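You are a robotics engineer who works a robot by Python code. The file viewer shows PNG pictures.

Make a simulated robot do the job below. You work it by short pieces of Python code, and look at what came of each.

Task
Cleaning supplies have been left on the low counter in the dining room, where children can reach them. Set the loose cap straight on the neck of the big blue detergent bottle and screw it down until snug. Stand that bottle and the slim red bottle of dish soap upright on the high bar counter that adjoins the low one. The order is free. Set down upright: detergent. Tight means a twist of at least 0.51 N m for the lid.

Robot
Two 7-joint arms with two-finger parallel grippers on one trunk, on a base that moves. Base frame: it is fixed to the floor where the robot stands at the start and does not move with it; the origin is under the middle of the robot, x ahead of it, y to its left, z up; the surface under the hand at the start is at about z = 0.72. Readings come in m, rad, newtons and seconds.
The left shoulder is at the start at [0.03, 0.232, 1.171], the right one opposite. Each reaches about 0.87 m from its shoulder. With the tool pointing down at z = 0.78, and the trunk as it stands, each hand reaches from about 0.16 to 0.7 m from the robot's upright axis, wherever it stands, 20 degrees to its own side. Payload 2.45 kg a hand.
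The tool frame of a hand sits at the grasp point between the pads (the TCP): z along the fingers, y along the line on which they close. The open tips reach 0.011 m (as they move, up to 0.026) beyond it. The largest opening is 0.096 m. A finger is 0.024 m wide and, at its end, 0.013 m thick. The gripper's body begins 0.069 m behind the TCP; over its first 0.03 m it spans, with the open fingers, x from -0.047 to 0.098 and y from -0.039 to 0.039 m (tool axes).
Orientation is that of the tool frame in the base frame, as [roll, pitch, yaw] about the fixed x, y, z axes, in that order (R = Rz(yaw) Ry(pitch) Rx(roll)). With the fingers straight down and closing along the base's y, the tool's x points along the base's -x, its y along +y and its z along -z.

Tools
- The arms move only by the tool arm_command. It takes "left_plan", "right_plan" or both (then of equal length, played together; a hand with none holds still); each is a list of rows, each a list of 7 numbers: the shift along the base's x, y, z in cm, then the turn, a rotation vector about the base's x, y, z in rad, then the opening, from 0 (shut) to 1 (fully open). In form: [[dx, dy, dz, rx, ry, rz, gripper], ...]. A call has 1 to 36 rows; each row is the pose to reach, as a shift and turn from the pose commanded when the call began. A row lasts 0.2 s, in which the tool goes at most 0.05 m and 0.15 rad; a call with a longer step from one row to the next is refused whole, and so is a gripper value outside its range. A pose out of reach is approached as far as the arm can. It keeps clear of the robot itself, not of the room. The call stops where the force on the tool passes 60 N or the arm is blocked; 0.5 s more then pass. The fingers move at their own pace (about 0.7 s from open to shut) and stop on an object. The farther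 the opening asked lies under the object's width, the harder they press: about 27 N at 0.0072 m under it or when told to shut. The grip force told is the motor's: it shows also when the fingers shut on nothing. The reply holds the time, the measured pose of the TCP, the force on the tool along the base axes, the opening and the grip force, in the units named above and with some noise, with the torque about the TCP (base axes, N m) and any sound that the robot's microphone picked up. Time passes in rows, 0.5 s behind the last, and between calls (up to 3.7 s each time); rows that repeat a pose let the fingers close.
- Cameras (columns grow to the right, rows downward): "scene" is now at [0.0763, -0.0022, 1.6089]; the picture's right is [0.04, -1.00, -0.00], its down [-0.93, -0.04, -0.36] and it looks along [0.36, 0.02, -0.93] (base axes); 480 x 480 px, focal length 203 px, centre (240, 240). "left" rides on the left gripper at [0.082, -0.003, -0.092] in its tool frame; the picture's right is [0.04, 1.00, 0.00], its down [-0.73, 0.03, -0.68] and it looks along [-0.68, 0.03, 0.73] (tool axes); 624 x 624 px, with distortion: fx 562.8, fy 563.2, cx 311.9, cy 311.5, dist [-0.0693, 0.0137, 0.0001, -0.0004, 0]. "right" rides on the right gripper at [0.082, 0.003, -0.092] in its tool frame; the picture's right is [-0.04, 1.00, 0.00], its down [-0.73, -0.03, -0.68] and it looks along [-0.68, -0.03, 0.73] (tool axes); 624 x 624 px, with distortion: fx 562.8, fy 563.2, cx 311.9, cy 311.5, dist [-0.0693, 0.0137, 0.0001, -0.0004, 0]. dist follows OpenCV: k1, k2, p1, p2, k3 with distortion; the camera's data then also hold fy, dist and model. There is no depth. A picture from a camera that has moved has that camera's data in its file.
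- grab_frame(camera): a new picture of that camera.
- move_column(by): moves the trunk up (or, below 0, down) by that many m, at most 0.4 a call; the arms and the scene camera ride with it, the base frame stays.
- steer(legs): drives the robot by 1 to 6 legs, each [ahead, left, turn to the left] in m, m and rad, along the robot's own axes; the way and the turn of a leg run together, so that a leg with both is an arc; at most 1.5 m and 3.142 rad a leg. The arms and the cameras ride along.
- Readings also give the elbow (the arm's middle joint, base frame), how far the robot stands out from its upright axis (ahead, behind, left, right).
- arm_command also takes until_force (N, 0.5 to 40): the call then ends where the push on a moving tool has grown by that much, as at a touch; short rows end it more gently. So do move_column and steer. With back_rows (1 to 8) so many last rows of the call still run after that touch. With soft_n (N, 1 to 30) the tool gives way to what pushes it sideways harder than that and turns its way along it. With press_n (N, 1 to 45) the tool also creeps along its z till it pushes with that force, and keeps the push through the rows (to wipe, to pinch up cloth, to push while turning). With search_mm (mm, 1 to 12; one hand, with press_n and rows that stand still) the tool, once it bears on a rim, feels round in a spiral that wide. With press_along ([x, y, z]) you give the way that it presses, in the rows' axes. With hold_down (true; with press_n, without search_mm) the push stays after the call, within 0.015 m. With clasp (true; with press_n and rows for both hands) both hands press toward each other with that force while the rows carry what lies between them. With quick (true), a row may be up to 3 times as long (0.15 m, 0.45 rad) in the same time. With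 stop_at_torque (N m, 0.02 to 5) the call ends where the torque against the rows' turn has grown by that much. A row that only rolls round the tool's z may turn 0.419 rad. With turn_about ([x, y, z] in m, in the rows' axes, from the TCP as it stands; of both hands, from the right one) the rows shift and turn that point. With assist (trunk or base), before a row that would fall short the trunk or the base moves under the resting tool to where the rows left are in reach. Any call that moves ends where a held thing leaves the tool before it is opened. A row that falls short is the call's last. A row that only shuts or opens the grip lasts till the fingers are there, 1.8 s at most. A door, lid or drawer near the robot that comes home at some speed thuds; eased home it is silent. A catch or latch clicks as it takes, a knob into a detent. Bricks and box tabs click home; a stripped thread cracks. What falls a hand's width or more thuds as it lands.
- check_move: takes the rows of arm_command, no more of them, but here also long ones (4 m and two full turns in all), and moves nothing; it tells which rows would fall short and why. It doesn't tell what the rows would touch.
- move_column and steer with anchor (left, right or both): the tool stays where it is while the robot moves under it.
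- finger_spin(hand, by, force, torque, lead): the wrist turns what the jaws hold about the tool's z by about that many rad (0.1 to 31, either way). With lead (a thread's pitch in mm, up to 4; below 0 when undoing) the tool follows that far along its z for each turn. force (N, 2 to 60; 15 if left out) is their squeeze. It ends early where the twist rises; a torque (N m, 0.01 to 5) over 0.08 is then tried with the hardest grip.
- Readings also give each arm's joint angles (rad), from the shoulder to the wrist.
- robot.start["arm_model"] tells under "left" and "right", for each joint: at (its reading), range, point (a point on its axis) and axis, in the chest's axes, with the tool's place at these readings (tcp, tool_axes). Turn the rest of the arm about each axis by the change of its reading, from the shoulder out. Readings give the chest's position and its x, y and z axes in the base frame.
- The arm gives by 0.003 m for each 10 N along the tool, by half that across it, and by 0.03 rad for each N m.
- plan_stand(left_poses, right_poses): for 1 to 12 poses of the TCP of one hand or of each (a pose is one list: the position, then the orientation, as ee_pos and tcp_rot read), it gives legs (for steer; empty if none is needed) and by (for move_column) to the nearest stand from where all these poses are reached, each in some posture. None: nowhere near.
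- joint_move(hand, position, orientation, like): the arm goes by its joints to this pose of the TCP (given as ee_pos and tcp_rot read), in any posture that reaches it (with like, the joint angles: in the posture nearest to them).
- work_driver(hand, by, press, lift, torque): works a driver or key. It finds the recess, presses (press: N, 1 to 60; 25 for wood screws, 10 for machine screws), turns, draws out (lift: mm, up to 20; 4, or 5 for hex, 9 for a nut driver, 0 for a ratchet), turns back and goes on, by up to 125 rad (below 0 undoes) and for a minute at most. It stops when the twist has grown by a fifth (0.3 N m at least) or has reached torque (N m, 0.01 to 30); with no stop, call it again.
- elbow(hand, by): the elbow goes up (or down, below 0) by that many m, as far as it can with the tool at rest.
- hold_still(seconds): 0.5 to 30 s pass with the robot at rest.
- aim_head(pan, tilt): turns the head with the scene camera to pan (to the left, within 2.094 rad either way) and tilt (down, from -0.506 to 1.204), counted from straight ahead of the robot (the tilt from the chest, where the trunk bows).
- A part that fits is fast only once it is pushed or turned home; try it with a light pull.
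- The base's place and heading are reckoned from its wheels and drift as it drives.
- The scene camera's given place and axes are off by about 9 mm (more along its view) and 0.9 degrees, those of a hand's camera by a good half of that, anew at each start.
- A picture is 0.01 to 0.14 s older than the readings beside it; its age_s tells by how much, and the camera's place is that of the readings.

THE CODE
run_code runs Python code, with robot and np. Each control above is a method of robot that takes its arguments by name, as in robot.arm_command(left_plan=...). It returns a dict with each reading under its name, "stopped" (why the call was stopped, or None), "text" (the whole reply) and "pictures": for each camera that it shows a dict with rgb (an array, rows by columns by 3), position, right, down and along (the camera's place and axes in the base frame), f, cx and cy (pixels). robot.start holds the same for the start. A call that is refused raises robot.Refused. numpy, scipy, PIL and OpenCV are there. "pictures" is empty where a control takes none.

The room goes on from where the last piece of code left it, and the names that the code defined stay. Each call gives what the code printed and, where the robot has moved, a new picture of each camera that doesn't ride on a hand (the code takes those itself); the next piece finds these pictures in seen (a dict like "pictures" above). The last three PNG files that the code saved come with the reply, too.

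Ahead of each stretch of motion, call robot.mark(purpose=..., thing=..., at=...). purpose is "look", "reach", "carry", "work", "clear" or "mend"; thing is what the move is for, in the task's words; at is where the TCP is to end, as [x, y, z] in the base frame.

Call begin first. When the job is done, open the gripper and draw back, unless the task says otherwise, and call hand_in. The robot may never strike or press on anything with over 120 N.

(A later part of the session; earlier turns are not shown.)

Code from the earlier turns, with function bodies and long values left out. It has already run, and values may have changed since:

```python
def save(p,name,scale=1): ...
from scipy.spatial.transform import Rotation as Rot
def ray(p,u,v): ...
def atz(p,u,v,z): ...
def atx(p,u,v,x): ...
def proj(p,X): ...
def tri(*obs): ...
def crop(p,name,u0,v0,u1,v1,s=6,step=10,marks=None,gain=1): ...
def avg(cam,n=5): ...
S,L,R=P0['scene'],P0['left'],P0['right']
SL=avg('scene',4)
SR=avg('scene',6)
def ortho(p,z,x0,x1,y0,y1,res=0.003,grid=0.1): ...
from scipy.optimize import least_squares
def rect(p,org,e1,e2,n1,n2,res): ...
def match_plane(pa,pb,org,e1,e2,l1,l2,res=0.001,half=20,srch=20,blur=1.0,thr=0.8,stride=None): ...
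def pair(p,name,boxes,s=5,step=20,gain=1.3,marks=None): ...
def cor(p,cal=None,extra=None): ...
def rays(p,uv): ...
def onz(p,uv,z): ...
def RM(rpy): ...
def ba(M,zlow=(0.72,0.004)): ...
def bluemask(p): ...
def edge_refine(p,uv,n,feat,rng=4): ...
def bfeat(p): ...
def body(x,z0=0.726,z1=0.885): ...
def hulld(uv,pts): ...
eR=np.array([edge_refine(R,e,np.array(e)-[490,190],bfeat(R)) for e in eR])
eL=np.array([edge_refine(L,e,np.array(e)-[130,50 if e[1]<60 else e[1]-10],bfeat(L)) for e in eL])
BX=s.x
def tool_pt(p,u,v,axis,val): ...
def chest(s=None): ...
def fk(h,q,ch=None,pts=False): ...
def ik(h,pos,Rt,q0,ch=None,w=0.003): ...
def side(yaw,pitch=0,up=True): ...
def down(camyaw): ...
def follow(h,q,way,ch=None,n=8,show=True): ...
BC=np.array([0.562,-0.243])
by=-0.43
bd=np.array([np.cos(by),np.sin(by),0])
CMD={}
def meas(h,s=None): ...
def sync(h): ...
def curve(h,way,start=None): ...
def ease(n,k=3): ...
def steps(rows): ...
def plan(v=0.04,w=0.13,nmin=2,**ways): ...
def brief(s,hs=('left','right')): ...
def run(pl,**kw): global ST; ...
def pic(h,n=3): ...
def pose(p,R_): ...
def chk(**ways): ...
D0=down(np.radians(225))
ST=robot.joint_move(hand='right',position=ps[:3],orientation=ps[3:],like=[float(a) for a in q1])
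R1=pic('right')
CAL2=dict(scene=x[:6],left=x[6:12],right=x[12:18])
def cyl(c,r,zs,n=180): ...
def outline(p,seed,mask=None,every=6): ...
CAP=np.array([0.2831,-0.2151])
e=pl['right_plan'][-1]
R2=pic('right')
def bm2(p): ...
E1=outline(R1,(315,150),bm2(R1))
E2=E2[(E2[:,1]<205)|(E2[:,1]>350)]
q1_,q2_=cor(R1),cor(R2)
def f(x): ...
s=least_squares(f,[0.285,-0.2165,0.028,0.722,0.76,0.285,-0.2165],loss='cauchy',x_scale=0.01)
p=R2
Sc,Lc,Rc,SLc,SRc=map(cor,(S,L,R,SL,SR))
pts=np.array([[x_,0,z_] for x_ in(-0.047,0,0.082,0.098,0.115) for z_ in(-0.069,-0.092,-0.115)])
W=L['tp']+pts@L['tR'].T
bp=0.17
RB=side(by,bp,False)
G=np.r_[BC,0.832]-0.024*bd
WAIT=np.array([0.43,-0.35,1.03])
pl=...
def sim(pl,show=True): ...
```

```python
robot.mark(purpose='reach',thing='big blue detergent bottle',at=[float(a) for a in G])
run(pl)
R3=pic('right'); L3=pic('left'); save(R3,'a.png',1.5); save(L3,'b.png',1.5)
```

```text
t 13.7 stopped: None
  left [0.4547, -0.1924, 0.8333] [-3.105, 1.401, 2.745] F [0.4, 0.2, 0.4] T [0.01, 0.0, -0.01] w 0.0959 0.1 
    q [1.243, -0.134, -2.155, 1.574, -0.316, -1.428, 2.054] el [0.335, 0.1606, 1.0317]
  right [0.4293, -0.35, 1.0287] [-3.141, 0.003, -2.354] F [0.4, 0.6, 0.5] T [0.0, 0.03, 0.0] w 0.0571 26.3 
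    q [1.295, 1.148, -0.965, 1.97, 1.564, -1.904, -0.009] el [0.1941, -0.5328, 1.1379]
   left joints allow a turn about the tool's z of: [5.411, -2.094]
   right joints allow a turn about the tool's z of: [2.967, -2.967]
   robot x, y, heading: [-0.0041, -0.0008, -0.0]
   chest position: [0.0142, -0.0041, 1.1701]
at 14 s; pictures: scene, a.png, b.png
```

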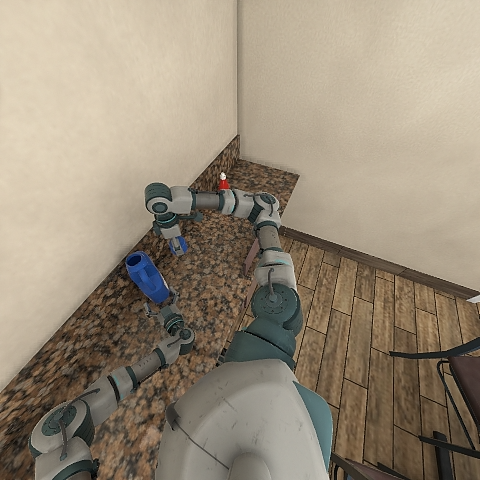

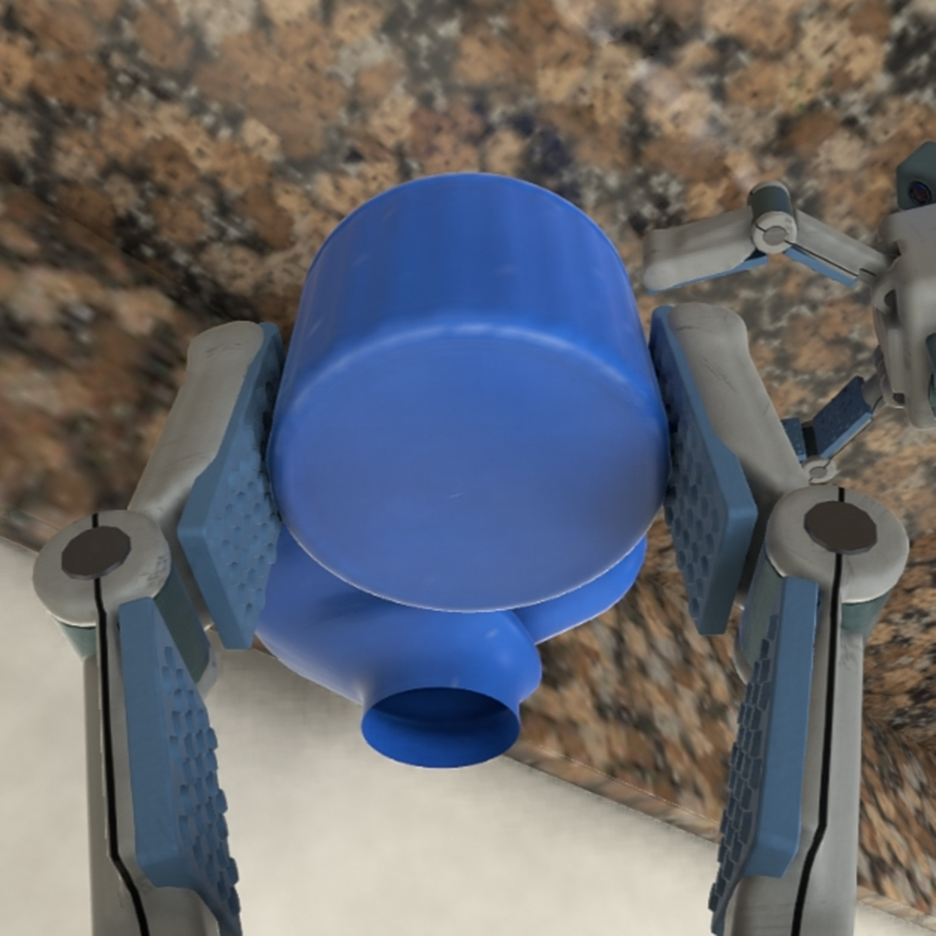

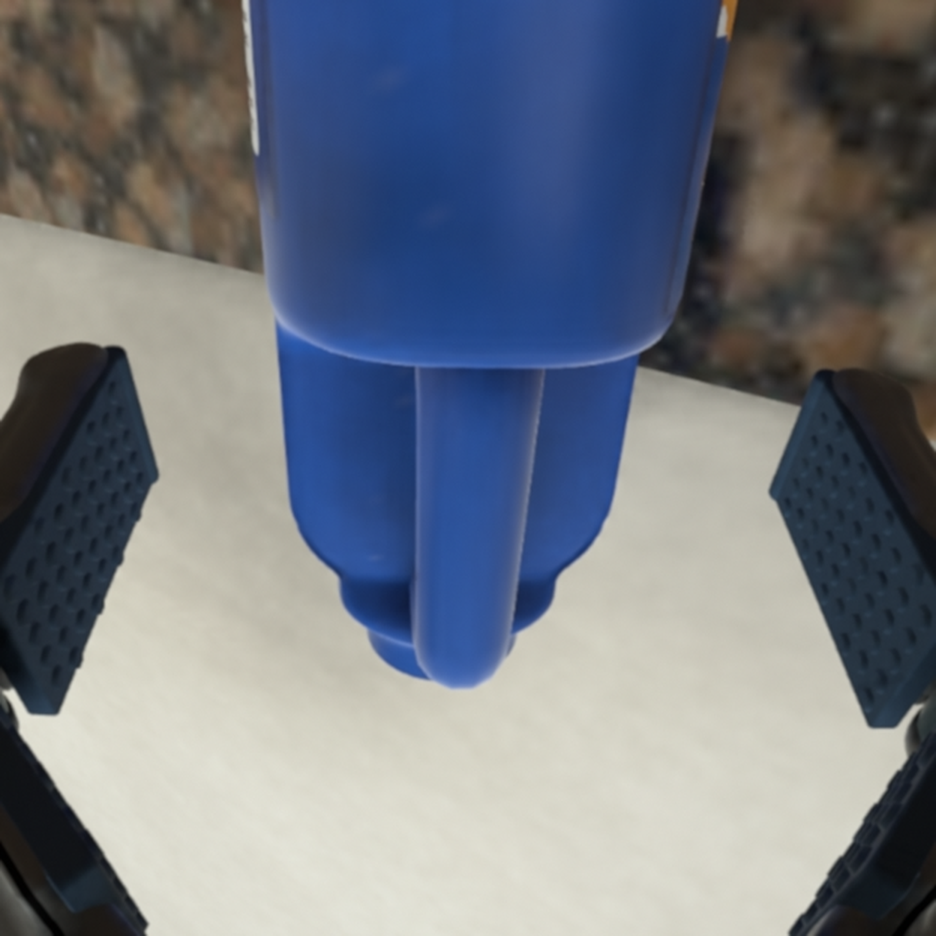

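```python
L3c,R3c=cor(L3),cor(R3)
def rowedges(p,v,u0,u1):
    F=bfeat(p); m=np.where(F[v,u0:u1]>18)[0]
    return edge_refine(p,(u0+m[0],v),(1,0),F,3),edge_refine(p,(u0+m[-1],v),(1,0),F,3)
eL3=np.array([e for v in range(110,196,12) for e in rowedges(L3,v,130,505)])
def f(x):
    B=body(x); return np.r_[hulld(proj(Rc,B),eR),hulld(proj(Lc,B),eL),0.5*hulld(proj(L3c,body(x,0.78,0.86)),eL3)]
s=least_squares(f,BX,x_scale=[.01,.01,.1,.01,.01,1]); print(s.x,s.fun.round(1)); BX=s.x
# neck rim
F=R3['rgb'].astype(float)
rim=[(241.5,484),(245,495),(254,503),(270,509),(290,512),(310,510.5),(328,505),(341,496),(346.5,485)]
rim=[edge_refine(R3,e,(np.array(e)-[294,485])/[52**2,27**2],F[...,0]) for e in rim]
rim2=[(246,474),(257,466),(272,461),(292,458.5),(312,460),(328,465),(340,473)]
rim+= [edge_refine(R3,e,(np.array(e)-[294,485])/[52**2,27**2],F[...,2]) for e in rim2]
rim3=np.array(rim)
rimL=np.array([edge_refine(L,e,np.array(e)-[48,217],L['rgb'].astype(float)[...,2]) for e in[(15,191),(26,185),(38,184),(90,218),(92,230)]]+[edge_refine(L,e,np.array(e)-[48,217],bfeat(L)) for e in[(6,218),(13,232)]])
rimR=np.array([edge_refine(R,e,np.array(e)-[537,337],R['rgb'].astype(float)[...,1]) for e in[(512,324),(504,333),(501,343),(507,354),(520,359),(532,360)]])
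def f(x):
    C=cyl(x[:2],x[3],[x[2]]); return np.r_[hulld(proj(R3c,C),rim3),hulld(proj(Lc,C),rimL),hulld(proj(Rc,C),rimR)]
s=least_squares(f,[0.56,-0.243,0.975,0.025],x_scale=.01); print(s.x,s.fun.round(1)); NK=s.x
crop(R3,'a.png',200,400,400,540,5,20,marks=proj(R3c,cyl(NK[:2],NK[3],[NK[2]],60)))
crop(L3,'b.png',100,0,524,500,2.2,20,marks=proj(L3c,np.vstack([cyl(NK[:2],NK[3],[NK[2]],60),body(BX,0.8,0.835)])))
# lateral offsets in the frame of the planned approach
nb=np.array([-bd[1],bd[0],0]); C0=np.r_[BX[:2],0]
def lat(p,uv,along):
    o,d=ray(p,*uv); t=(along-(o-C0)@bd)/(d@bd); X=o+t*d; return round((X-G)@nb,4),round(X[2],4)
for v in(250,280,310): print('notch',[lat(L3c,e,-0.022) for e in rowedges(L3,v,150,470)])
for v in(425,432): print('neck',[lat(L3c,e,-0.003) for e in rowedges(L3,v,200,400)])
for es in[((277,260),(361,260)),((276,340),(351,340)),((275,410),(342.5,410))]: print('handle',[lat(L3c,e,-0.071) for e in es])
print('tcp lat',(L3['tp']-G)@nb,'fit centre',(C0-G)@nb,'neck',(NK[:3]-G)@nb)
```

```text
[ 0.557  -0.2405 -0.5257  0.0765  0.0437  4.8255] [-1.3 -2.2 -0.4  2.2  2.3  0.8  0.4 -0.5 -0.5 -0.4 -1.1  0.5 -0.3  0.9  1.5  1.4  0.9 -3.2 -8.5 -8.  -1.   0.6  1.7  0.4  0.8  0.4  0.8 -0.1  1.1
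 -0.2  1.2 -0.2  0.9 -0.4  1.6 -0.4  1.6 -1.   1.5]
[ 0.5594 -0.243   0.9751  0.0259] [-0.3 -0.1 -0.4 -0.5 -0.3 -0.1 -0.   0.3  0.3  0.2  0.1  0.2  0.   0.1  0.2  0.3 -0.4 -0.5 -0.7 -0.2  0.3  0.7  1.2 -0.5 -0.5 -0.1 -0.1  0.1  0.2]
notch [(np.float64(-0.0422), np.float64(0.87)), (np.float64(0.0492), np.float64(0.8659))]
notch [(np.float64(-0.0423), np.float64(0.8833)), (np.float64(0.0491), np.float64(0.8793))]
notch [(np.float64(-0.0421), np.float64(0.8975)), (np.float64(0.049), np.float64(0.8936))]
neck [(np.float64(-0.0224), np.float64(0.9805)), (np.float64(0.0286), np.float64(0.9785))]
neck [(np.float64(-0.0207), np.float64(0.9855)), (np.float64(0.0277), np.float64(0.9836))]
handle [(np.float64(-0.0056), np.float64(0.8469)), (np.float64(0.0189), np.float64(0.8458))]
handle [(np.float64(-0.0054), np.float64(0.8756)), (np.float64(0.0185), np.float64(0.8746))]
handle [(np.float64(-0.0053), np.float64(0.9058)), (np.float64(0.0183), np.float64(0.9048))]
tcp lat 0.0012634298328948479 fit centre 0.00020136196831311721 neck -0.0010765108935562057
at 14 s; pictures: a.png, b.png
```

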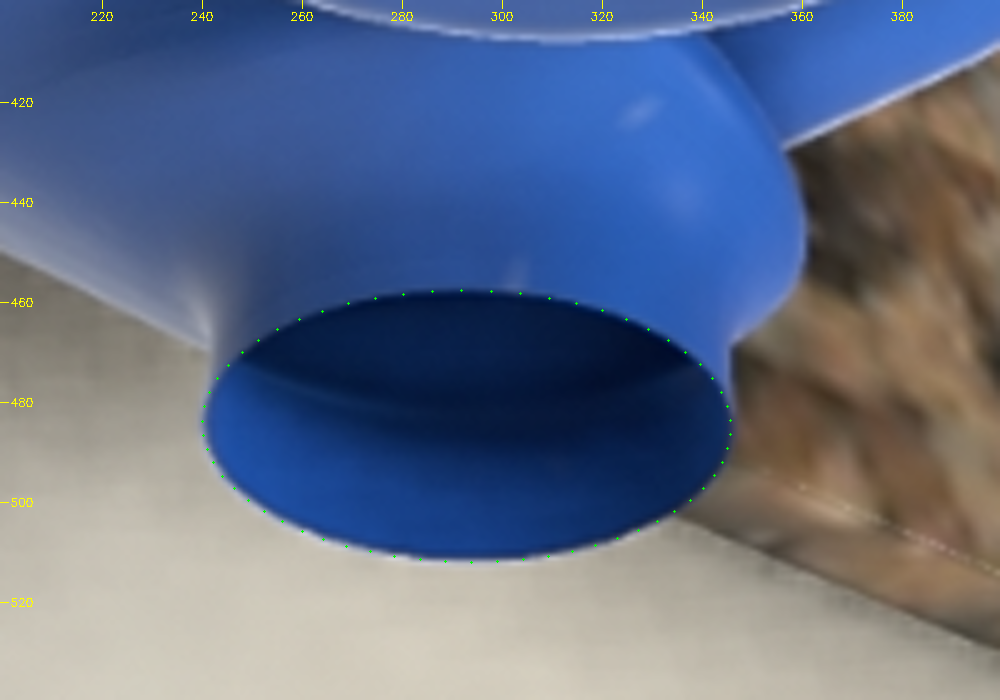

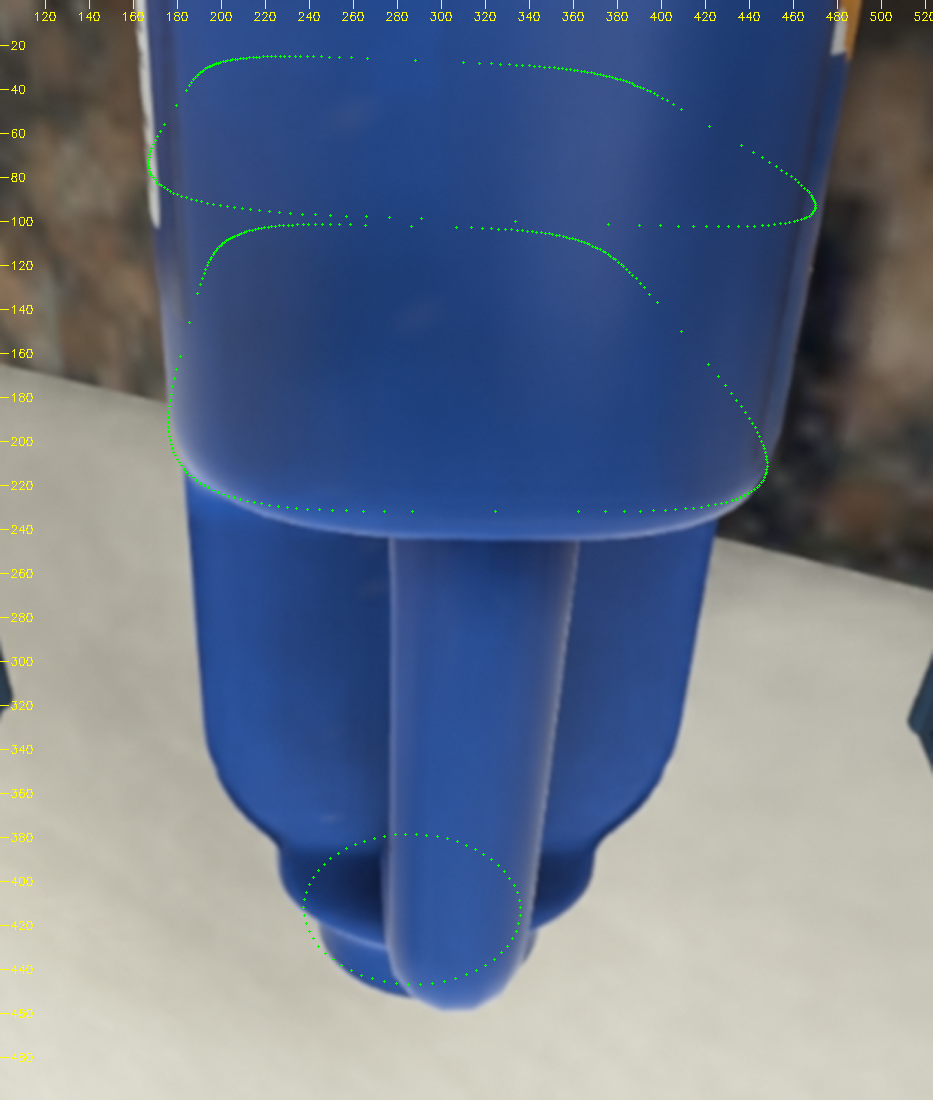

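```python
def camtool(p):
    q=cor(p); t=dict(q); t['position']=p['tR'].T@(q['position']-p['tp'])
    for k in('right','down','along'): t[k]=p['tR'].T@q[k]
    return t
CT={'left':camtool(L),'right':camtool(R)}
def attach(p,pos,R_):
    t=CT[p['cam']]; q=dict(p); q['position']=pos+R_@t['position']
    for k in('right','down','along'): q[k]=R_@t[k]
    return q
L3t=attach(L3,*CMD['left'])
print(L3t['position']-L3c['position'],L3t['along']-L3c['along'],L3t['right']-L3c['right'])
for v in(250,280,310): print('notch',[lat(L3t,e,-0.018) for e in rowedges(L3,v,150,470)])
for v in(120,150,180): print('body',[lat(L3t,e,-0.045) for e in rowedges(L3,v,130,505)])
for v in(425,): print('neck',[lat(L3t,e,0.003) for e in rowedges(L3,v,200,400)])
for es in[((277,260),(361,260)),((276,340),(351,340)),((275,410),(342.5,410))]: print('handle',[lat(L3t,e,-0.069) for e in es])
print(Rot.from_matrix(L3['tR']@CMD['left'][1].T).as_rotvec(),L3['tp']-CMD['left'][0])
for a in(-0.075,-0.08): print(lat(L3t,(320,245),a))
```

```text
[-0.0004 -0.0038 -0.0022] [-0.0023 -0.0018  0.0021] [-0.0003  0.0004  0.0056]
notch [(np.float64(-0.0469), np.float64(0.8696)), (np.float64(0.0459), np.float64(0.8659))]
notch [(np.float64(-0.0471), np.float64(0.8831)), (np.float64(0.0457), np.float64(0.8796))]
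notch [(np.float64(-0.047), np.float64(0.8976)), (np.float64(0.0456), np.float64(0.8941))]
body [(np.float64(-0.0428), np.float64(0.8123)), (np.float64(0.0458), np.float64(0.8085))]
body [(np.float64(-0.0426), np.float64(0.8214)), (np.float64(0.0459), np.float64(0.8177))]
body [(np.float64(-0.0425), np.float64(0.831)), (np.float64(0.0463), np.float64(0.8273))]
neck [(np.float64(-0.0276), np.float64(0.9839)), (np.float64(0.0247), np.float64(0.9821))]
handle [(np.float64(-0.0096), np.float64(0.8455)), (np.float64(0.0151), np.float64(0.8446))]
handle [(np.float64(-0.0096), np.float64(0.8745)), (np.float64(0.0145), np.float64(0.8736))]
handle [(np.float64(-0.0096), np.float64(0.9049)), (np.float64(0.0141), np.float64(0.9041))]
[-0.0057  0.0023 -0.0027] [0.0009 0.001  0.0013]
(np.float64(0.0025), np.float64(0.8372))
(np.float64(0.0022), np.float64(0.8347))
at 14 s; pictures: none, as the robot has not moved
```

```python
Cb=G+((C0-G)@bd+0.003)*bd-0.0015*nb; Cb[2]=0.829; print(Cb)
by2=-0.483; bd2=np.array([np.cos(by2),np.sin(by2),0]); nb2=np.array([-bd2[1],bd2[0],0]); RB2=side(by2,0.12,False)
robot.mark(purpose='reach',thing='big blue detergent bottle',at=[float(a) for a in Cb-0.025*bd2])
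run(plan(v=0.02,left=[(Cb-0.095*bd2,RB2),(Cb-0.066*bd2,RB2)]))
L4=pic('left'); save(L4,'a.png',1.5)
```

```text
[ 0.559  -0.2433  0.829 ]
t 14.9 stopped: None
  left [0.5003, -0.2131, 0.8314] [-3.123, 1.45, 2.675] F [-0.2, 0.6, -0.1] T [0.02, 0.03, 0.0] w 0.0959 0.1 
    q [1.204, -0.143, -2.107, 1.381, -0.422, -1.23, 2.072] el [0.3266, 0.1558, 1.0215]
  right [0.4293, -0.35, 1.0287] [-3.141, 0.001, -2.354] F [0.6, 0.4, -0.4] T [0.01, -0.01, 0.0] w 0.0571 26.8 
    q [1.293, 1.148, -0.965, 1.97, 1.562, -1.904, -0.009] el [0.1876, -0.5378, 1.136]
   left joints allow a turn about the tool's z of: [5.411, -2.094]
   robot x, y, heading: [-0.0041, -0.0008, -0.0]
   chest position: [0.014, -0.004, 1.1704]
at 15 s; pictures: scene, a.png
```

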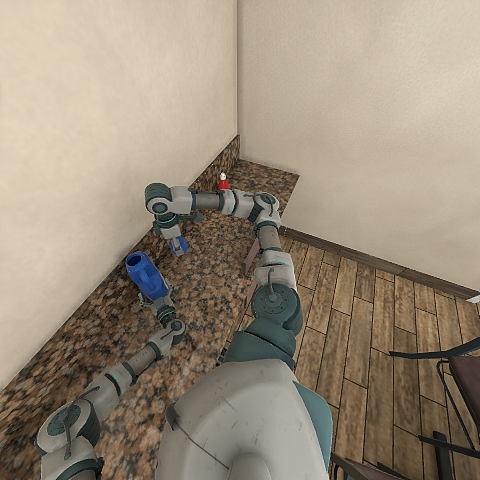

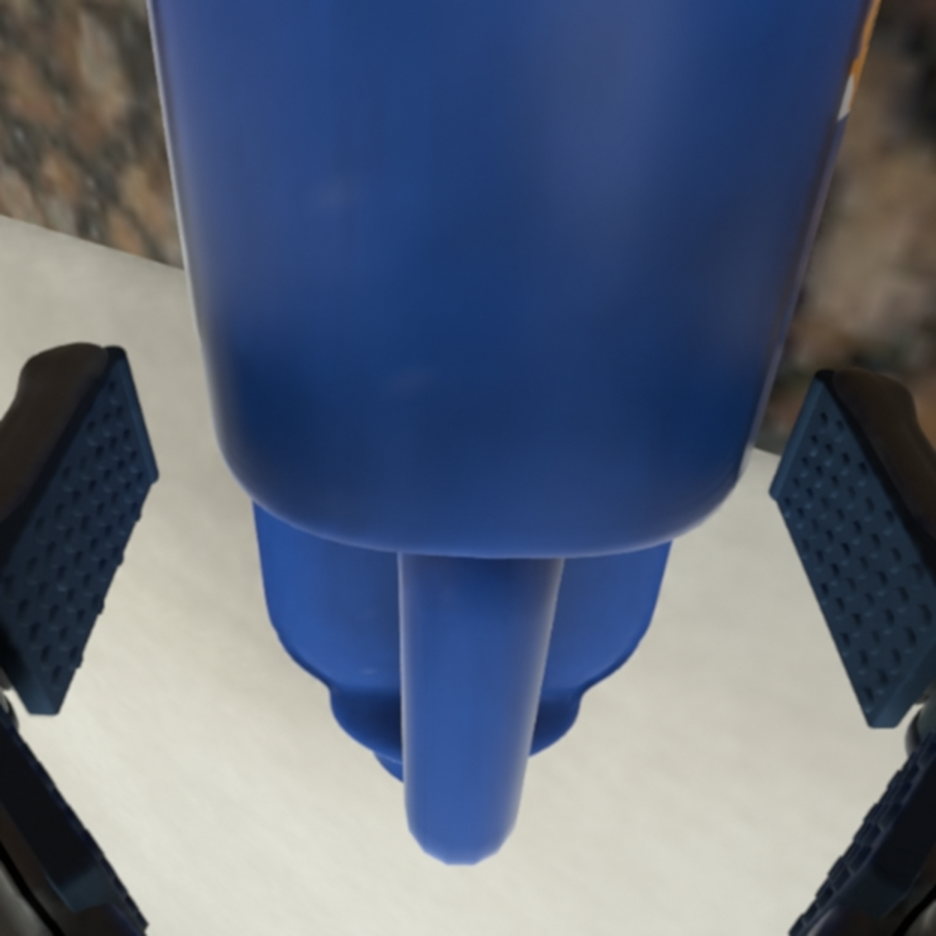

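```python
def lat2(p,uv,along):
    o,d=ray(p,*uv); t=(along-(o-Cb)@bd2)/(d@bd2); X=o+t*d; return float(round((X-Cb)@nb2,4)),float(round(X[2],4))
print(Rot.from_matrix(L4['tR']@CMD['left'][1].T).as_rotvec(),L4['tp']-CMD['left'][0],(L4['tp']-Cb)@nb2)
print(L4['tR'].T@(L4['position']-L4['tp']),L3['tR'].T@(L3['position']-L3['tp']))
L4t=attach(L4,L4['tp'],L4['tR']); L3m=attach(L3,L3['tp'],L3['tR'])
for nm,q in(('meas',L4t),('cmd',attach(L4,*CMD['left']))):
    print(nm)
    for v in(370,385,400): print('notch',[lat2(q,e,-0.021) for e in rowedges(L4,v,130,490)])
    for v in(245,265,285): print('body',[lat2(q,e,-0.052) for e in rowedges(L4,v,115,516)])
    for es in[((266,380),(374.5,380)),((269.5,520),(349.5,520))]: print('handle',[lat2(q,e,-0.072) for e in es])
    print('overhang',[lat2(q,e,-0.024) for e in rowedges(L4,468,130,490)])
for a,b in[((226,383),(219.5,458)),((371,383),(388,463)),((308,458),(308,576)),((320,245),(322,371)),((250,371),(247,447)),((290,143),(270,254)),((258,53),(219,130))]:
    X,e=tri((L3m,*a),(L4t,*b)); print(round((X-Cb)@bd2,4),round((X-Cb)@nb2,4),round(X[2],4),e)
```

```text
[-0.0016  0.0017 -0.002 ] [-0.0003 -0.0005  0.0024] -0.0005419491351851328
[ 0.0836 -0.0029 -0.0915] [ 0.0831 -0.0022 -0.0927]
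meas
notch [(-0.0454, 0.893), (0.0479, 0.8892)]
notch [(-0.0454, 0.9), (0.0479, 0.8962)]
notch [(-0.0453, 0.9074), (0.0479, 0.9036)]
body [(-0.0401, 0.8267), (0.0449, 0.8229)]
body [(-0.0399, 0.832), (0.046, 0.8283)]
body [(-0.0396, 0.8376), (0.0459, 0.8339)]
handle [(-0.0105, 0.8486), (0.0137, 0.8477)]
handle [(-0.0096, 0.9023), (0.0129, 0.9015)]
overhang [(-0.0313, 0.9409), (0.0336, 0.9383)]
cmd
notch [(-0.0449, 0.8905), (0.0485, 0.887)]
notch [(-0.0449, 0.8975), (0.0484, 0.8941)]
notch [(-0.0448, 0.9048), (0.0485, 0.9015)]
body [(-0.0395, 0.8242), (0.0455, 0.8207)]
body [(-0.0393, 0.8295), (0.0466, 0.826)]
body [(-0.039, 0.8351), (0.0465, 0.8317)]
handle [(-0.01, 0.8462), (0.0142, 0.8453)]
handle [(-0.0092, 0.8999), (0.0133, 0.8992)]
overhang [(-0.0309, 0.9384), (0.034, 0.9362)]
-0.0254 -0.031 0.9331 [0.0002, 0.0002]
-0.0267 0.0333 0.932 [0.0002, 0.0002]
-0.0751 0.0022 0.9267 [0.0001, 0.0001]
-0.0819 0.0008 0.8365 [0.0002, 0.0002]
-0.0257 -0.0204 0.926 [0.0001, 0.0001]
-0.0872 -0.0088 0.8075 [0.0003, 0.0003]
-0.0863 -0.0162 0.7882 [0.0002, 0.0002]
at 15 s; pictures: none, as the robot has not moved
```

```python
Cb=Cb+0.0017*nb2
run(plan(v=0.008,left=[(Cb-0.058*bd2,RB2),(Cb-0.024*bd2,RB2)]),until_force=4)
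L5=pic('left'); save(L5,'a.png',1.3); R4=pic('right'); crop(R4,'b.png',200,400,400,540,4,20,marks=proj(cor(R4),cyl(NK[:2],NK[3],[NK[2]],60)))
```

```text
t 17.2 stopped: None
  left [0.538, -0.2323, 0.8275] [-3.126, 1.451, 2.669] F [0.0, 0.1, -0.1] T [-0.01, 0.01, -0.01] w 0.0959 0.0 
    q [1.166, -0.187, -2.04, 1.192, -0.452, -1.082, 2.068] el [0.3273, 0.1449, 1.0114]
  right [0.4292, -0.3501, 1.0288] [-3.141, 0.003, -2.354] F [0.0, 0.1, 0.0] T [-0.01, -0.03, -0.03] w 0.0571 26.9 
    q [1.295, 1.148, -0.965, 1.972, 1.564, -1.904, -0.007] el [0.1876, -0.5378, 1.136]
   left joints allow a turn about the tool's z of: [5.411, -1.745]
   robot x, y, heading: [-0.0041, -0.0008, -0.0]
   chest position: [0.014, -0.0041, 1.1701]
at 17 s; pictures: scene, a.png, b.png
```

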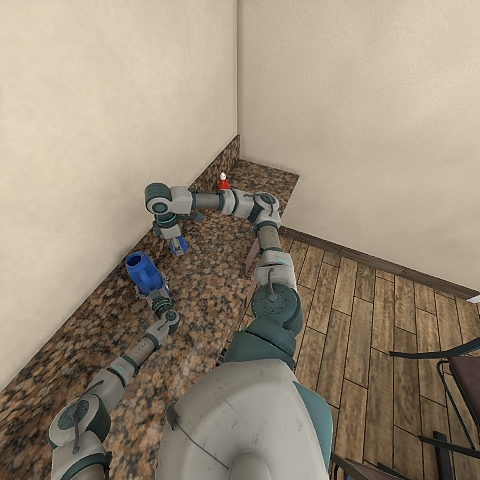

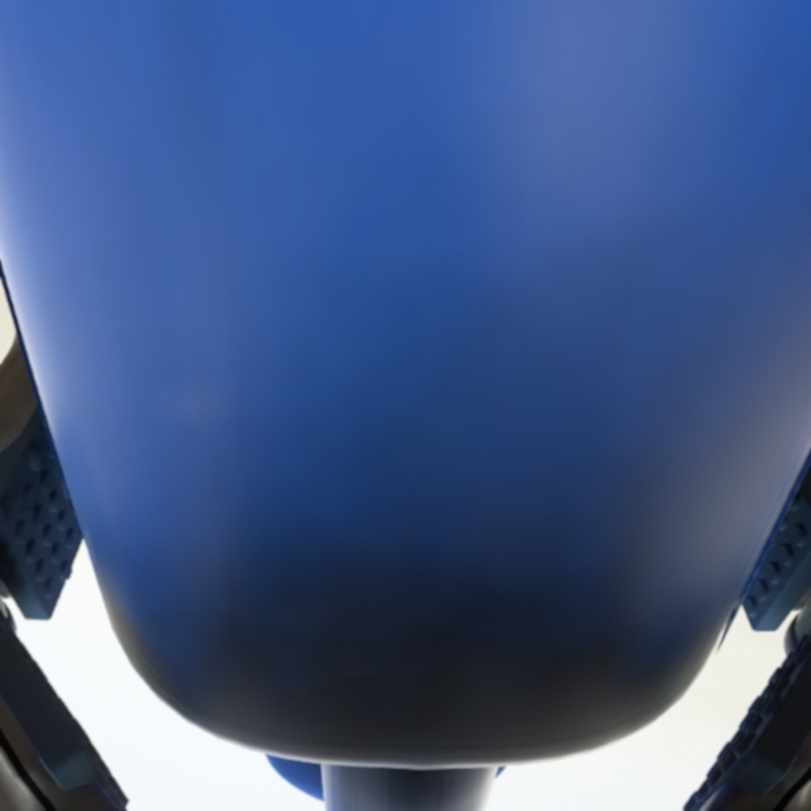

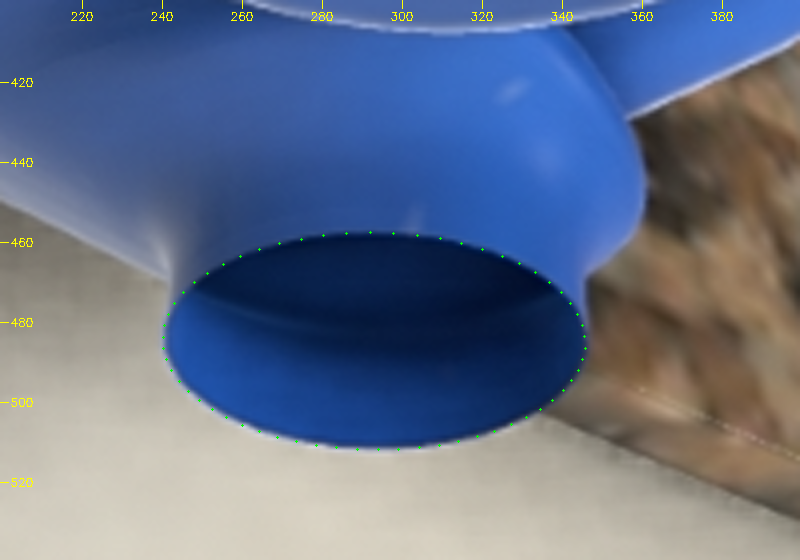

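```python
D1=down(np.radians(300))
robot.mark(purpose='carry',thing='loose cap',at=[0.5594,-0.243,1.0])
pl=plan(right=[([0.50,-0.295,1.046],down(np.radians(265))),([0.5594,-0.243,1.05],D1)])
n=len(pl['right_plan']); pl['left_plan']=[[0,0,0,0,0,0,g] for g in ([0.965,0.93,0.89,0.85]+[0.8]*n)[:n]]
print(robot.check_move(**pl)['text'])
run(pl)
R5=pic('right'); crop(R5,'a.png',160,0,470,260,3.5,20,marks=proj(cor(R5),cyl(NK[:2],NK[3],[NK[2]],60)))
```

```text
every row is in reach
t 20.1 stopped: None
  left [0.5379, -0.2318, 0.8275] [-3.131, 1.449, 2.669] F [0.0, 1.7, -0.2] T [-0.08, -0.07, 0.24] w 0.0917 26.8 
    q [1.164, -0.188, -2.039, 1.192, -0.449, -1.086, 2.063] el [0.3239, 0.1423, 1.0148]
  right [0.5605, -0.2434, 1.0509] [-3.136, -0.001, -1.046] F [-0.6, -0.2, 0.3] T [-0.01, 0.04, 0.0] w 0.0571 26.7 
    q [1.637, 0.702, -1.333, 1.464, 1.553, -1.815, -1.333] el [0.3134, -0.4308, 1.1851]
   left joints allow a turn about the tool's z of: [5.411, -1.745]
   right joints allow a turn about the tool's z of: [4.363, -1.571]
   robot x, y, heading: [-0.0041, -0.0008, -0.0]
   chest position: [0.0145, -0.0035, 1.1707]
at 20 s; pictures: scene, a.png
```

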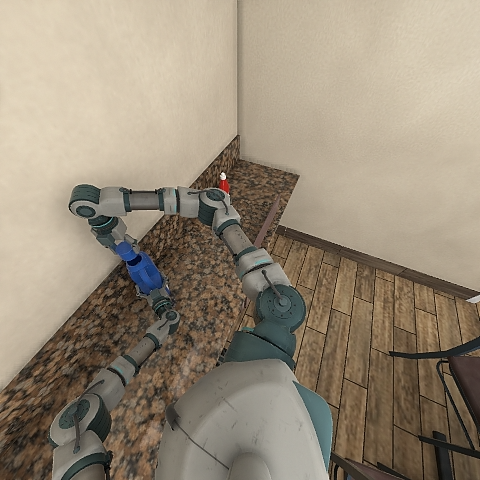

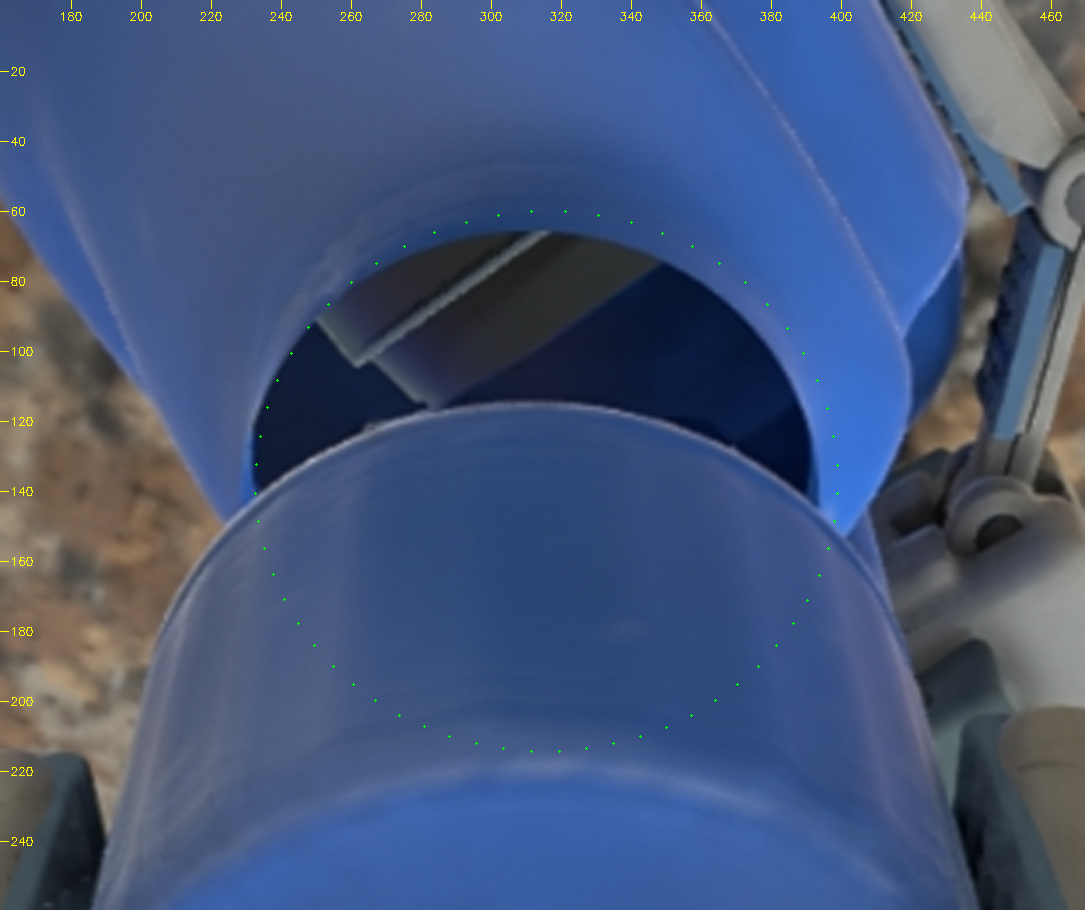

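```python
Rfl=np.diag([1.,-1,-1])   # a frame with x = tool x, y = -tool y, z up, origin at the TCP
def capfit(p,rs=(0.0286,0.029)):
    q=attach(p,np.zeros(3),Rfl)
    for r_ in rs:
        s2=least_squares(lambda x:hulld(proj(q,cyl(x[:2],r_,x[2:4])),E2),[0,0,-0.033,0.005],loss='cauchy',x_scale=0.01); print('cap',r_,s2.x)
capfit(R2)
def rimpts(p,c,angs,r0,r1):
    from scipy.ndimage import map_coordinates
    F=p['rgb'].astype(float)[...,2]; out=[]
    for a in np.radians(angs):
        n=np.array([np.cos(a),-np.sin(a)]); t=np.arange(r0,r1,0.25); P_=np.array(c)+t[:,None]*n
        g=np.gradient(map_coordinates(F,[P_[:,1],P_[:,0]],order=1)); i=np.argmax(g); out.append(edge_refine(p,P_[i],n,F,2))
    return np.array(out)
e5=rimpts(R5,(311.5,140),[a for a in range(15,170,6) if not 84<a<94 and not 135<a<147],68,86)
q=attach(R5,np.zeros(3),Rfl)
for r_ in(0.0253,0.0256,0.0259,0.0262):
    s=least_squares(lambda x:hulld(proj(q,cyl(x[:2],r_,[x[2]])),e5),[0,0,-0.075],loss='cauchy',x_scale=0.01); print('neck',r_,s.x,np.abs(s.fun).max().round(2))
    s=least_squares(lambda x:hulld(proj(cor(R5),cyl(x[:2],r_,[x[2]])),e5),NK[:3],loss='cauchy',x_scale=0.01); print('   world',s.x)
    s=least_squares(lambda x:hulld(proj(attach(R3,R3['tp'],R3['tR']),cyl(x[:2],r_,[x[2]])),rim3),NK[:3],loss='cauchy',x_scale=0.01); print('   R3',s.x)
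print(R5['tR'].T@(R5['position']-R5['tp']),R3['tR'].T@(R3['position']-R3['tp']))
S5=pic('scene',8); crop(S5,'a.png',90,210,180,310,10,marks=proj(cor(S5),np.vstack([cyl(NK[:2],NK[3],[NK[2]],40),cyl(R5['tp'],0.0288,[R5['tp'][2]-0.033],40)])))
```

```text
cap 0.0286 [ 0.0007  0.0002 -0.0316  0.0058]
cap 0.029 [-0.0004  0.0003 -0.0333  0.0046]
neck 0.0253 [ 0.0019  0.0001 -0.0699] 0.21
   world [ 0.5607 -0.2424  0.9782]
   R3 [ 0.5545 -0.2478  0.9802]
neck 0.0256 [ 0.001   0.0001 -0.0718] 0.21
   world [ 0.5603 -0.2416  0.9763]
   R3 [ 0.5568 -0.2459  0.9785]
neck 0.0259 [ 0.      0.0002 -0.0737] 0.21
   world [ 0.5598 -0.2407  0.9744]
   R3 [ 0.559  -0.244   0.9769]
neck 0.0262 [-0.0009  0.0002 -0.0756] 0.21
   world [ 0.5594 -0.2398  0.9725]
   R3 [ 0.5612 -0.2421  0.9752]
[ 0.0805  0.0034 -0.0904] [ 0.0816  0.0047 -0.0921]
at 20 s; pictures: a.png
```

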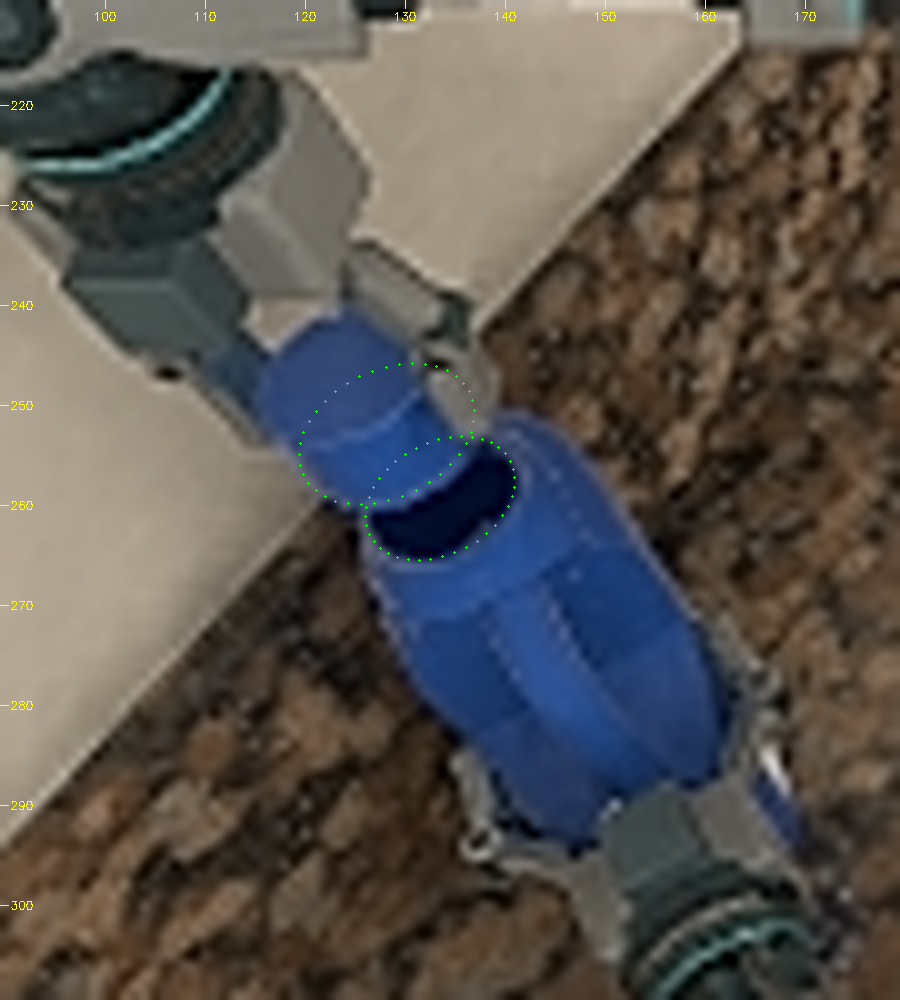

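```python
zs=[-0.5,-1.0,-1.5,-2.0,-2.5,-3.0,-3.4,-3.7]+list(np.arange(-3.95,-6.0,-0.25))
run({'right_plan':[[0,0,float(z),0,0,0,0.45] for z in zs]},until_force=3)
R6=pic('right'); save(R6,'a.png',1.5)
S6=pic('scene',8); crop(S6,'b.png',90,210,180,310,8)
```

```text
resync right
t 23.0 stopped: stopped in row 12 (right hand): the force on the tool changed by as much as was asked; the commanded pose now lies on the row's line, as far along as the tool got
  left [0.5377, -0.232, 0.8275] [-3.131, 1.447, 2.667] F [-0.8, 0.8, -1.0] T [0.06, -0.09, 0.17] w 0.0917 27.2 
    q [1.166, -0.188, -2.039, 1.194, -0.449, -1.086, 2.061] el [0.3232, 0.1399, 1.0128]
  right [0.5603, -0.243, 1.0065] [3.141, -0.002, -1.051] F [2.1, -1.3, 0.4] T [-0.25, 0.31, -0.04] w 0.0571 26.7 
    q [1.562, 0.716, -1.349, 1.494, 1.506, -1.752, -1.323] el [0.3092, -0.4355, 1.1638]
   right joints allow a turn about the tool's z of: [4.363, -1.571]
   robot x, y, heading: [-0.0041, -0.0008, -0.0]
   chest position: [0.0147, -0.0038, 1.1707]
   stopped in row 12 (right hand): the force on the tool changed by as much as was asked; the commanded pose now lies on the row's line, as far along as the tool got
at 23 s; pictures: scene, a.png, b.png
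```

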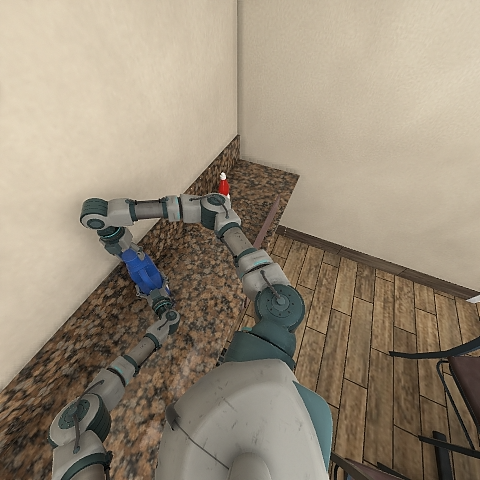

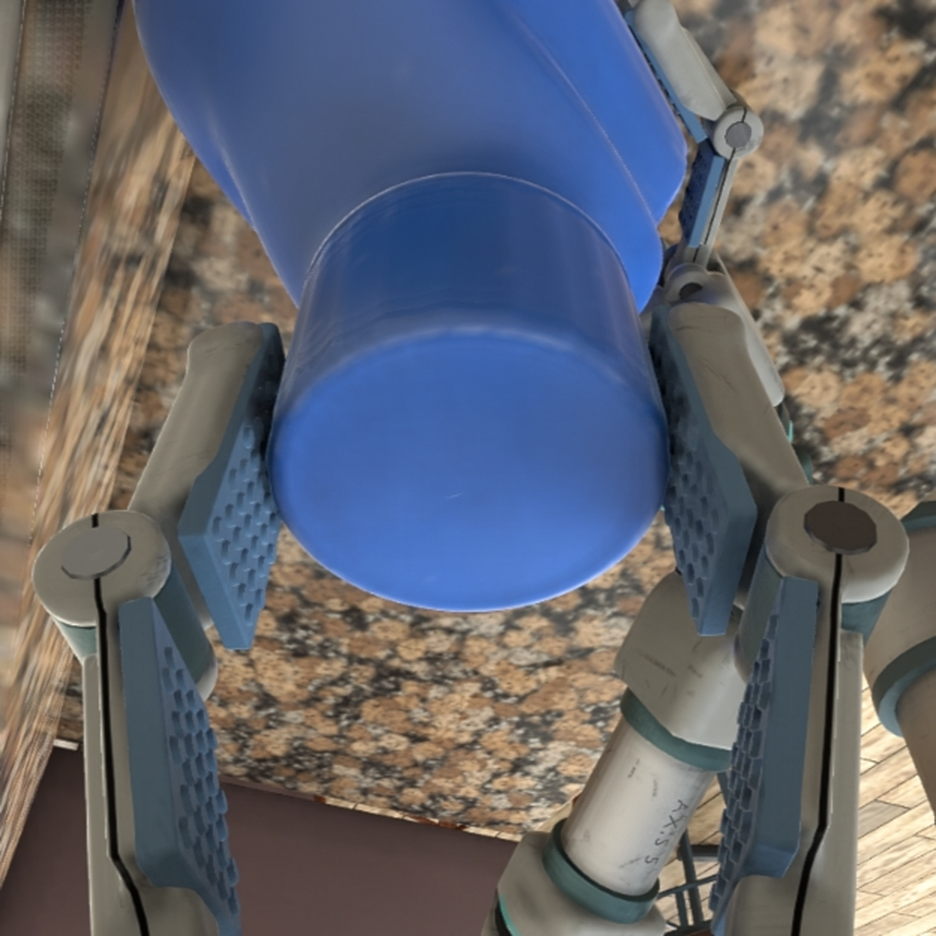

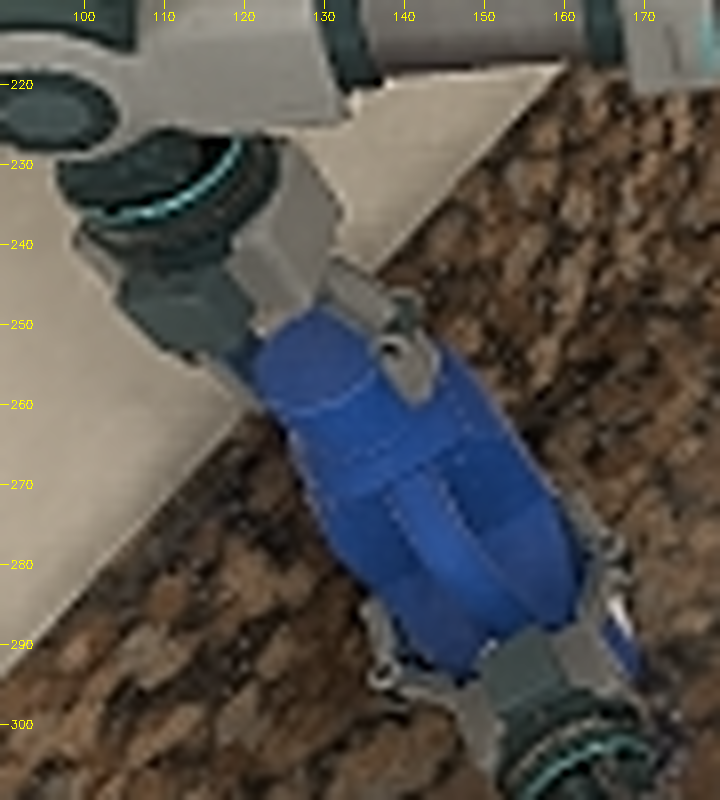

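```python
robot.mark(purpose='work',thing='loose cap',at=[0.56,-0.243,1.003])
inc=[0.08,0.15,0.2]+[0.24]*12+[0.2,0.17,0.15,0.12,0.1,0.06]
ang=np.cumsum(inc); print(ang[-1],300-np.degrees(ang[-1]))
run({'right_plan':[[0,0,0,0,0,float(-a),0.45] for a in ang]},press_n=4,stop_at_torque=0.25)
R7=pic('right'); save(R7,'a.png',1.3)
```

```text
4.11 64.51434620123163
resync right
t 27.5 stopped: None
  left [0.5377, -0.232, 0.8275] [-3.129, 1.447, 2.667] F [0.0, -0.7, -0.3] T [-0.09, -0.08, 0.19] w 0.0917 26.9 
    q [1.166, -0.188, -2.04, 1.192, -0.449, -1.082, 2.063] el [0.3232, 0.1399, 1.0128]
  right [0.5588, -0.2417, 1.0043] [3.137, -0.001, 1.13] F [0.9, -0.1, 2.7] T [-0.04, -0.07, 0.07] w 0.0571 26.8 
    q [1.382, 0.667, -1.072, 1.499, 1.34, -1.895, 2.759] el [0.3112, -0.4259, 1.1184]
   right joints allow a turn about the tool's z of: [0.175, -5.76]
   robot x, y, heading: [-0.0041, -0.0008, -0.0]
   chest position: [0.0142, -0.0035, 1.1707]
at 28 s; pictures: scene, a.png
```

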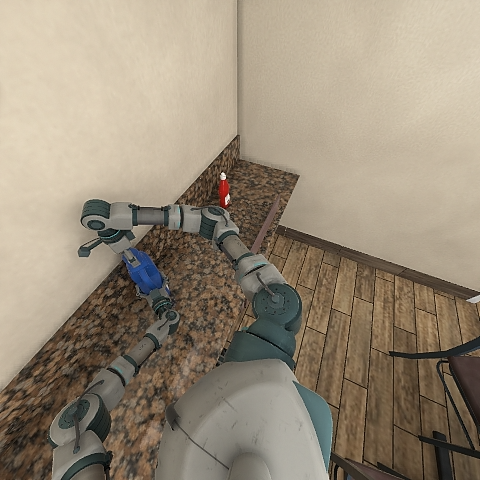

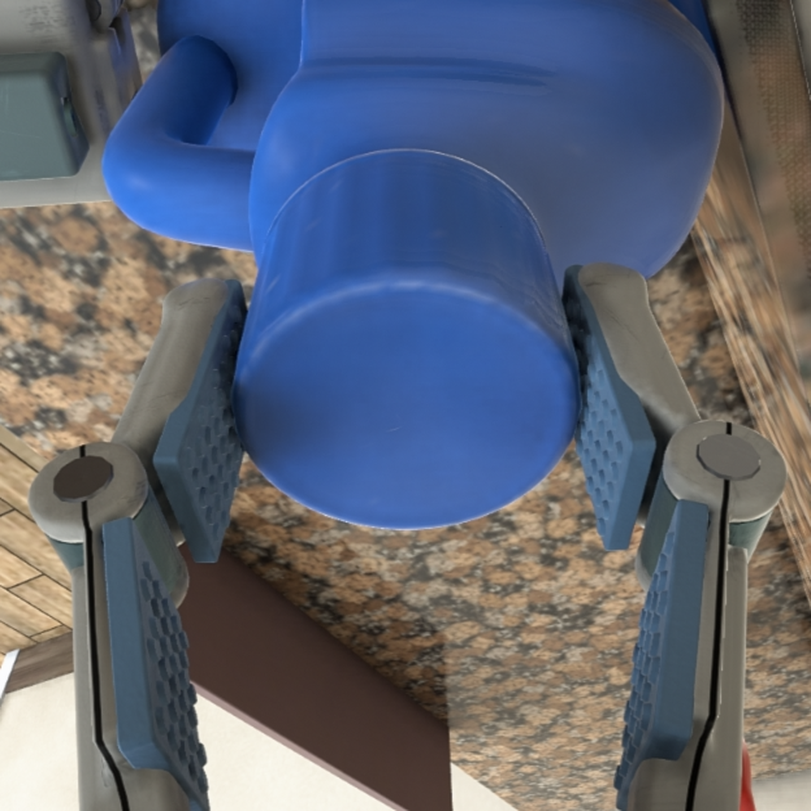

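```python
back=np.cumsum([0.14,0.28]+[0.4]*8+[0.3,0.14,0.05]); print(back[-1])
rows=[[0,0,0,0,0,0,0.71]]+[[0,0,0.05*a/back[-1],0,0,float(a),0.71] for a in back]+[[0,0,0.05,0,0,float(back[-1]),0.45]]
run({'right_plan':rows})
inc=[0.06,0.1]+[0.13]*29+[0.1,0.06]; ang=np.cumsum(inc); print(ang[-1])
if not ST['stopped']:
    run({'right_plan':[[0,0,0,0,0,float(-a),0.45] for a in ang]},press_n=4,stop_at_torque=0.22)
R8=pic('right'); save(R8,'a.png',1.3)
```

```text
4.109999999999999
t 31.4 stopped: None
  left [0.5376, -0.2321, 0.8275] [-3.124, 1.447, 2.67] F [0.3, 0.2, 0.2] T [0.03, -0.03, 0.25] w 0.0917 27.0 
    q [1.166, -0.187, -2.039, 1.194, -0.449, -1.084, 2.063] el [0.3214, 0.1417, 1.0125]
  right [0.5593, -0.2427, 1.0029] [-3.141, 0.005, -1.046] F [-0.1, -0.1, 0.6] T [-0.02, 0.09, -0.02] w 0.0576 26.5 
    q [1.532, 0.712, -1.312, 1.494, 1.489, -1.763, -1.332] el [0.309, -0.4333, 1.1561]
   right joints allow a turn about the tool's z of: [4.363, -1.571]
   robot x, y, heading: [-0.0041, -0.0008, -0.0]
   chest position: [0.0143, -0.004, 1.1704]
4.089999999999997
resync right
t 32.7 stopped: stopped in row 5 (right hand): the torque grew by the amount asked; the commanded pose is now the measured one
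  left [0.5386, -0.2325, 0.8285] [-3.126, 1.447, 2.684] F [1.6, -1.8, -0.4] T [0.03, 0.09, 0.34] w 0.0917 26.4 
    q [1.162, -0.192, -2.037, 1.187, -0.443, -1.091, 2.059] el [0.3225, 0.1417, 1.0144]
  right [0.5597, -0.2431, 1.0028] [3.142, 0.002, -1.301] F [-3.7, 0.3, 0.5] T [-0.03, 0.0, -0.38] w 0.0576 26.5 
    q [1.518, 0.707, -1.292, 1.492, 1.473, -1.775, -1.077] el [0.31, -0.4335, 1.1507]
   right joints allow a turn about the tool's z of: [4.014, -1.745]
   robot x, y, heading: [-0.0041, -0.0008, -0.0]
   chest position: [0.015, -0.0043, 1.1708]
   stopped in row 5 (right hand): the torque grew by the amount asked; the commanded pose is now the measured one
at 33 s; pictures: scene, a.png
```

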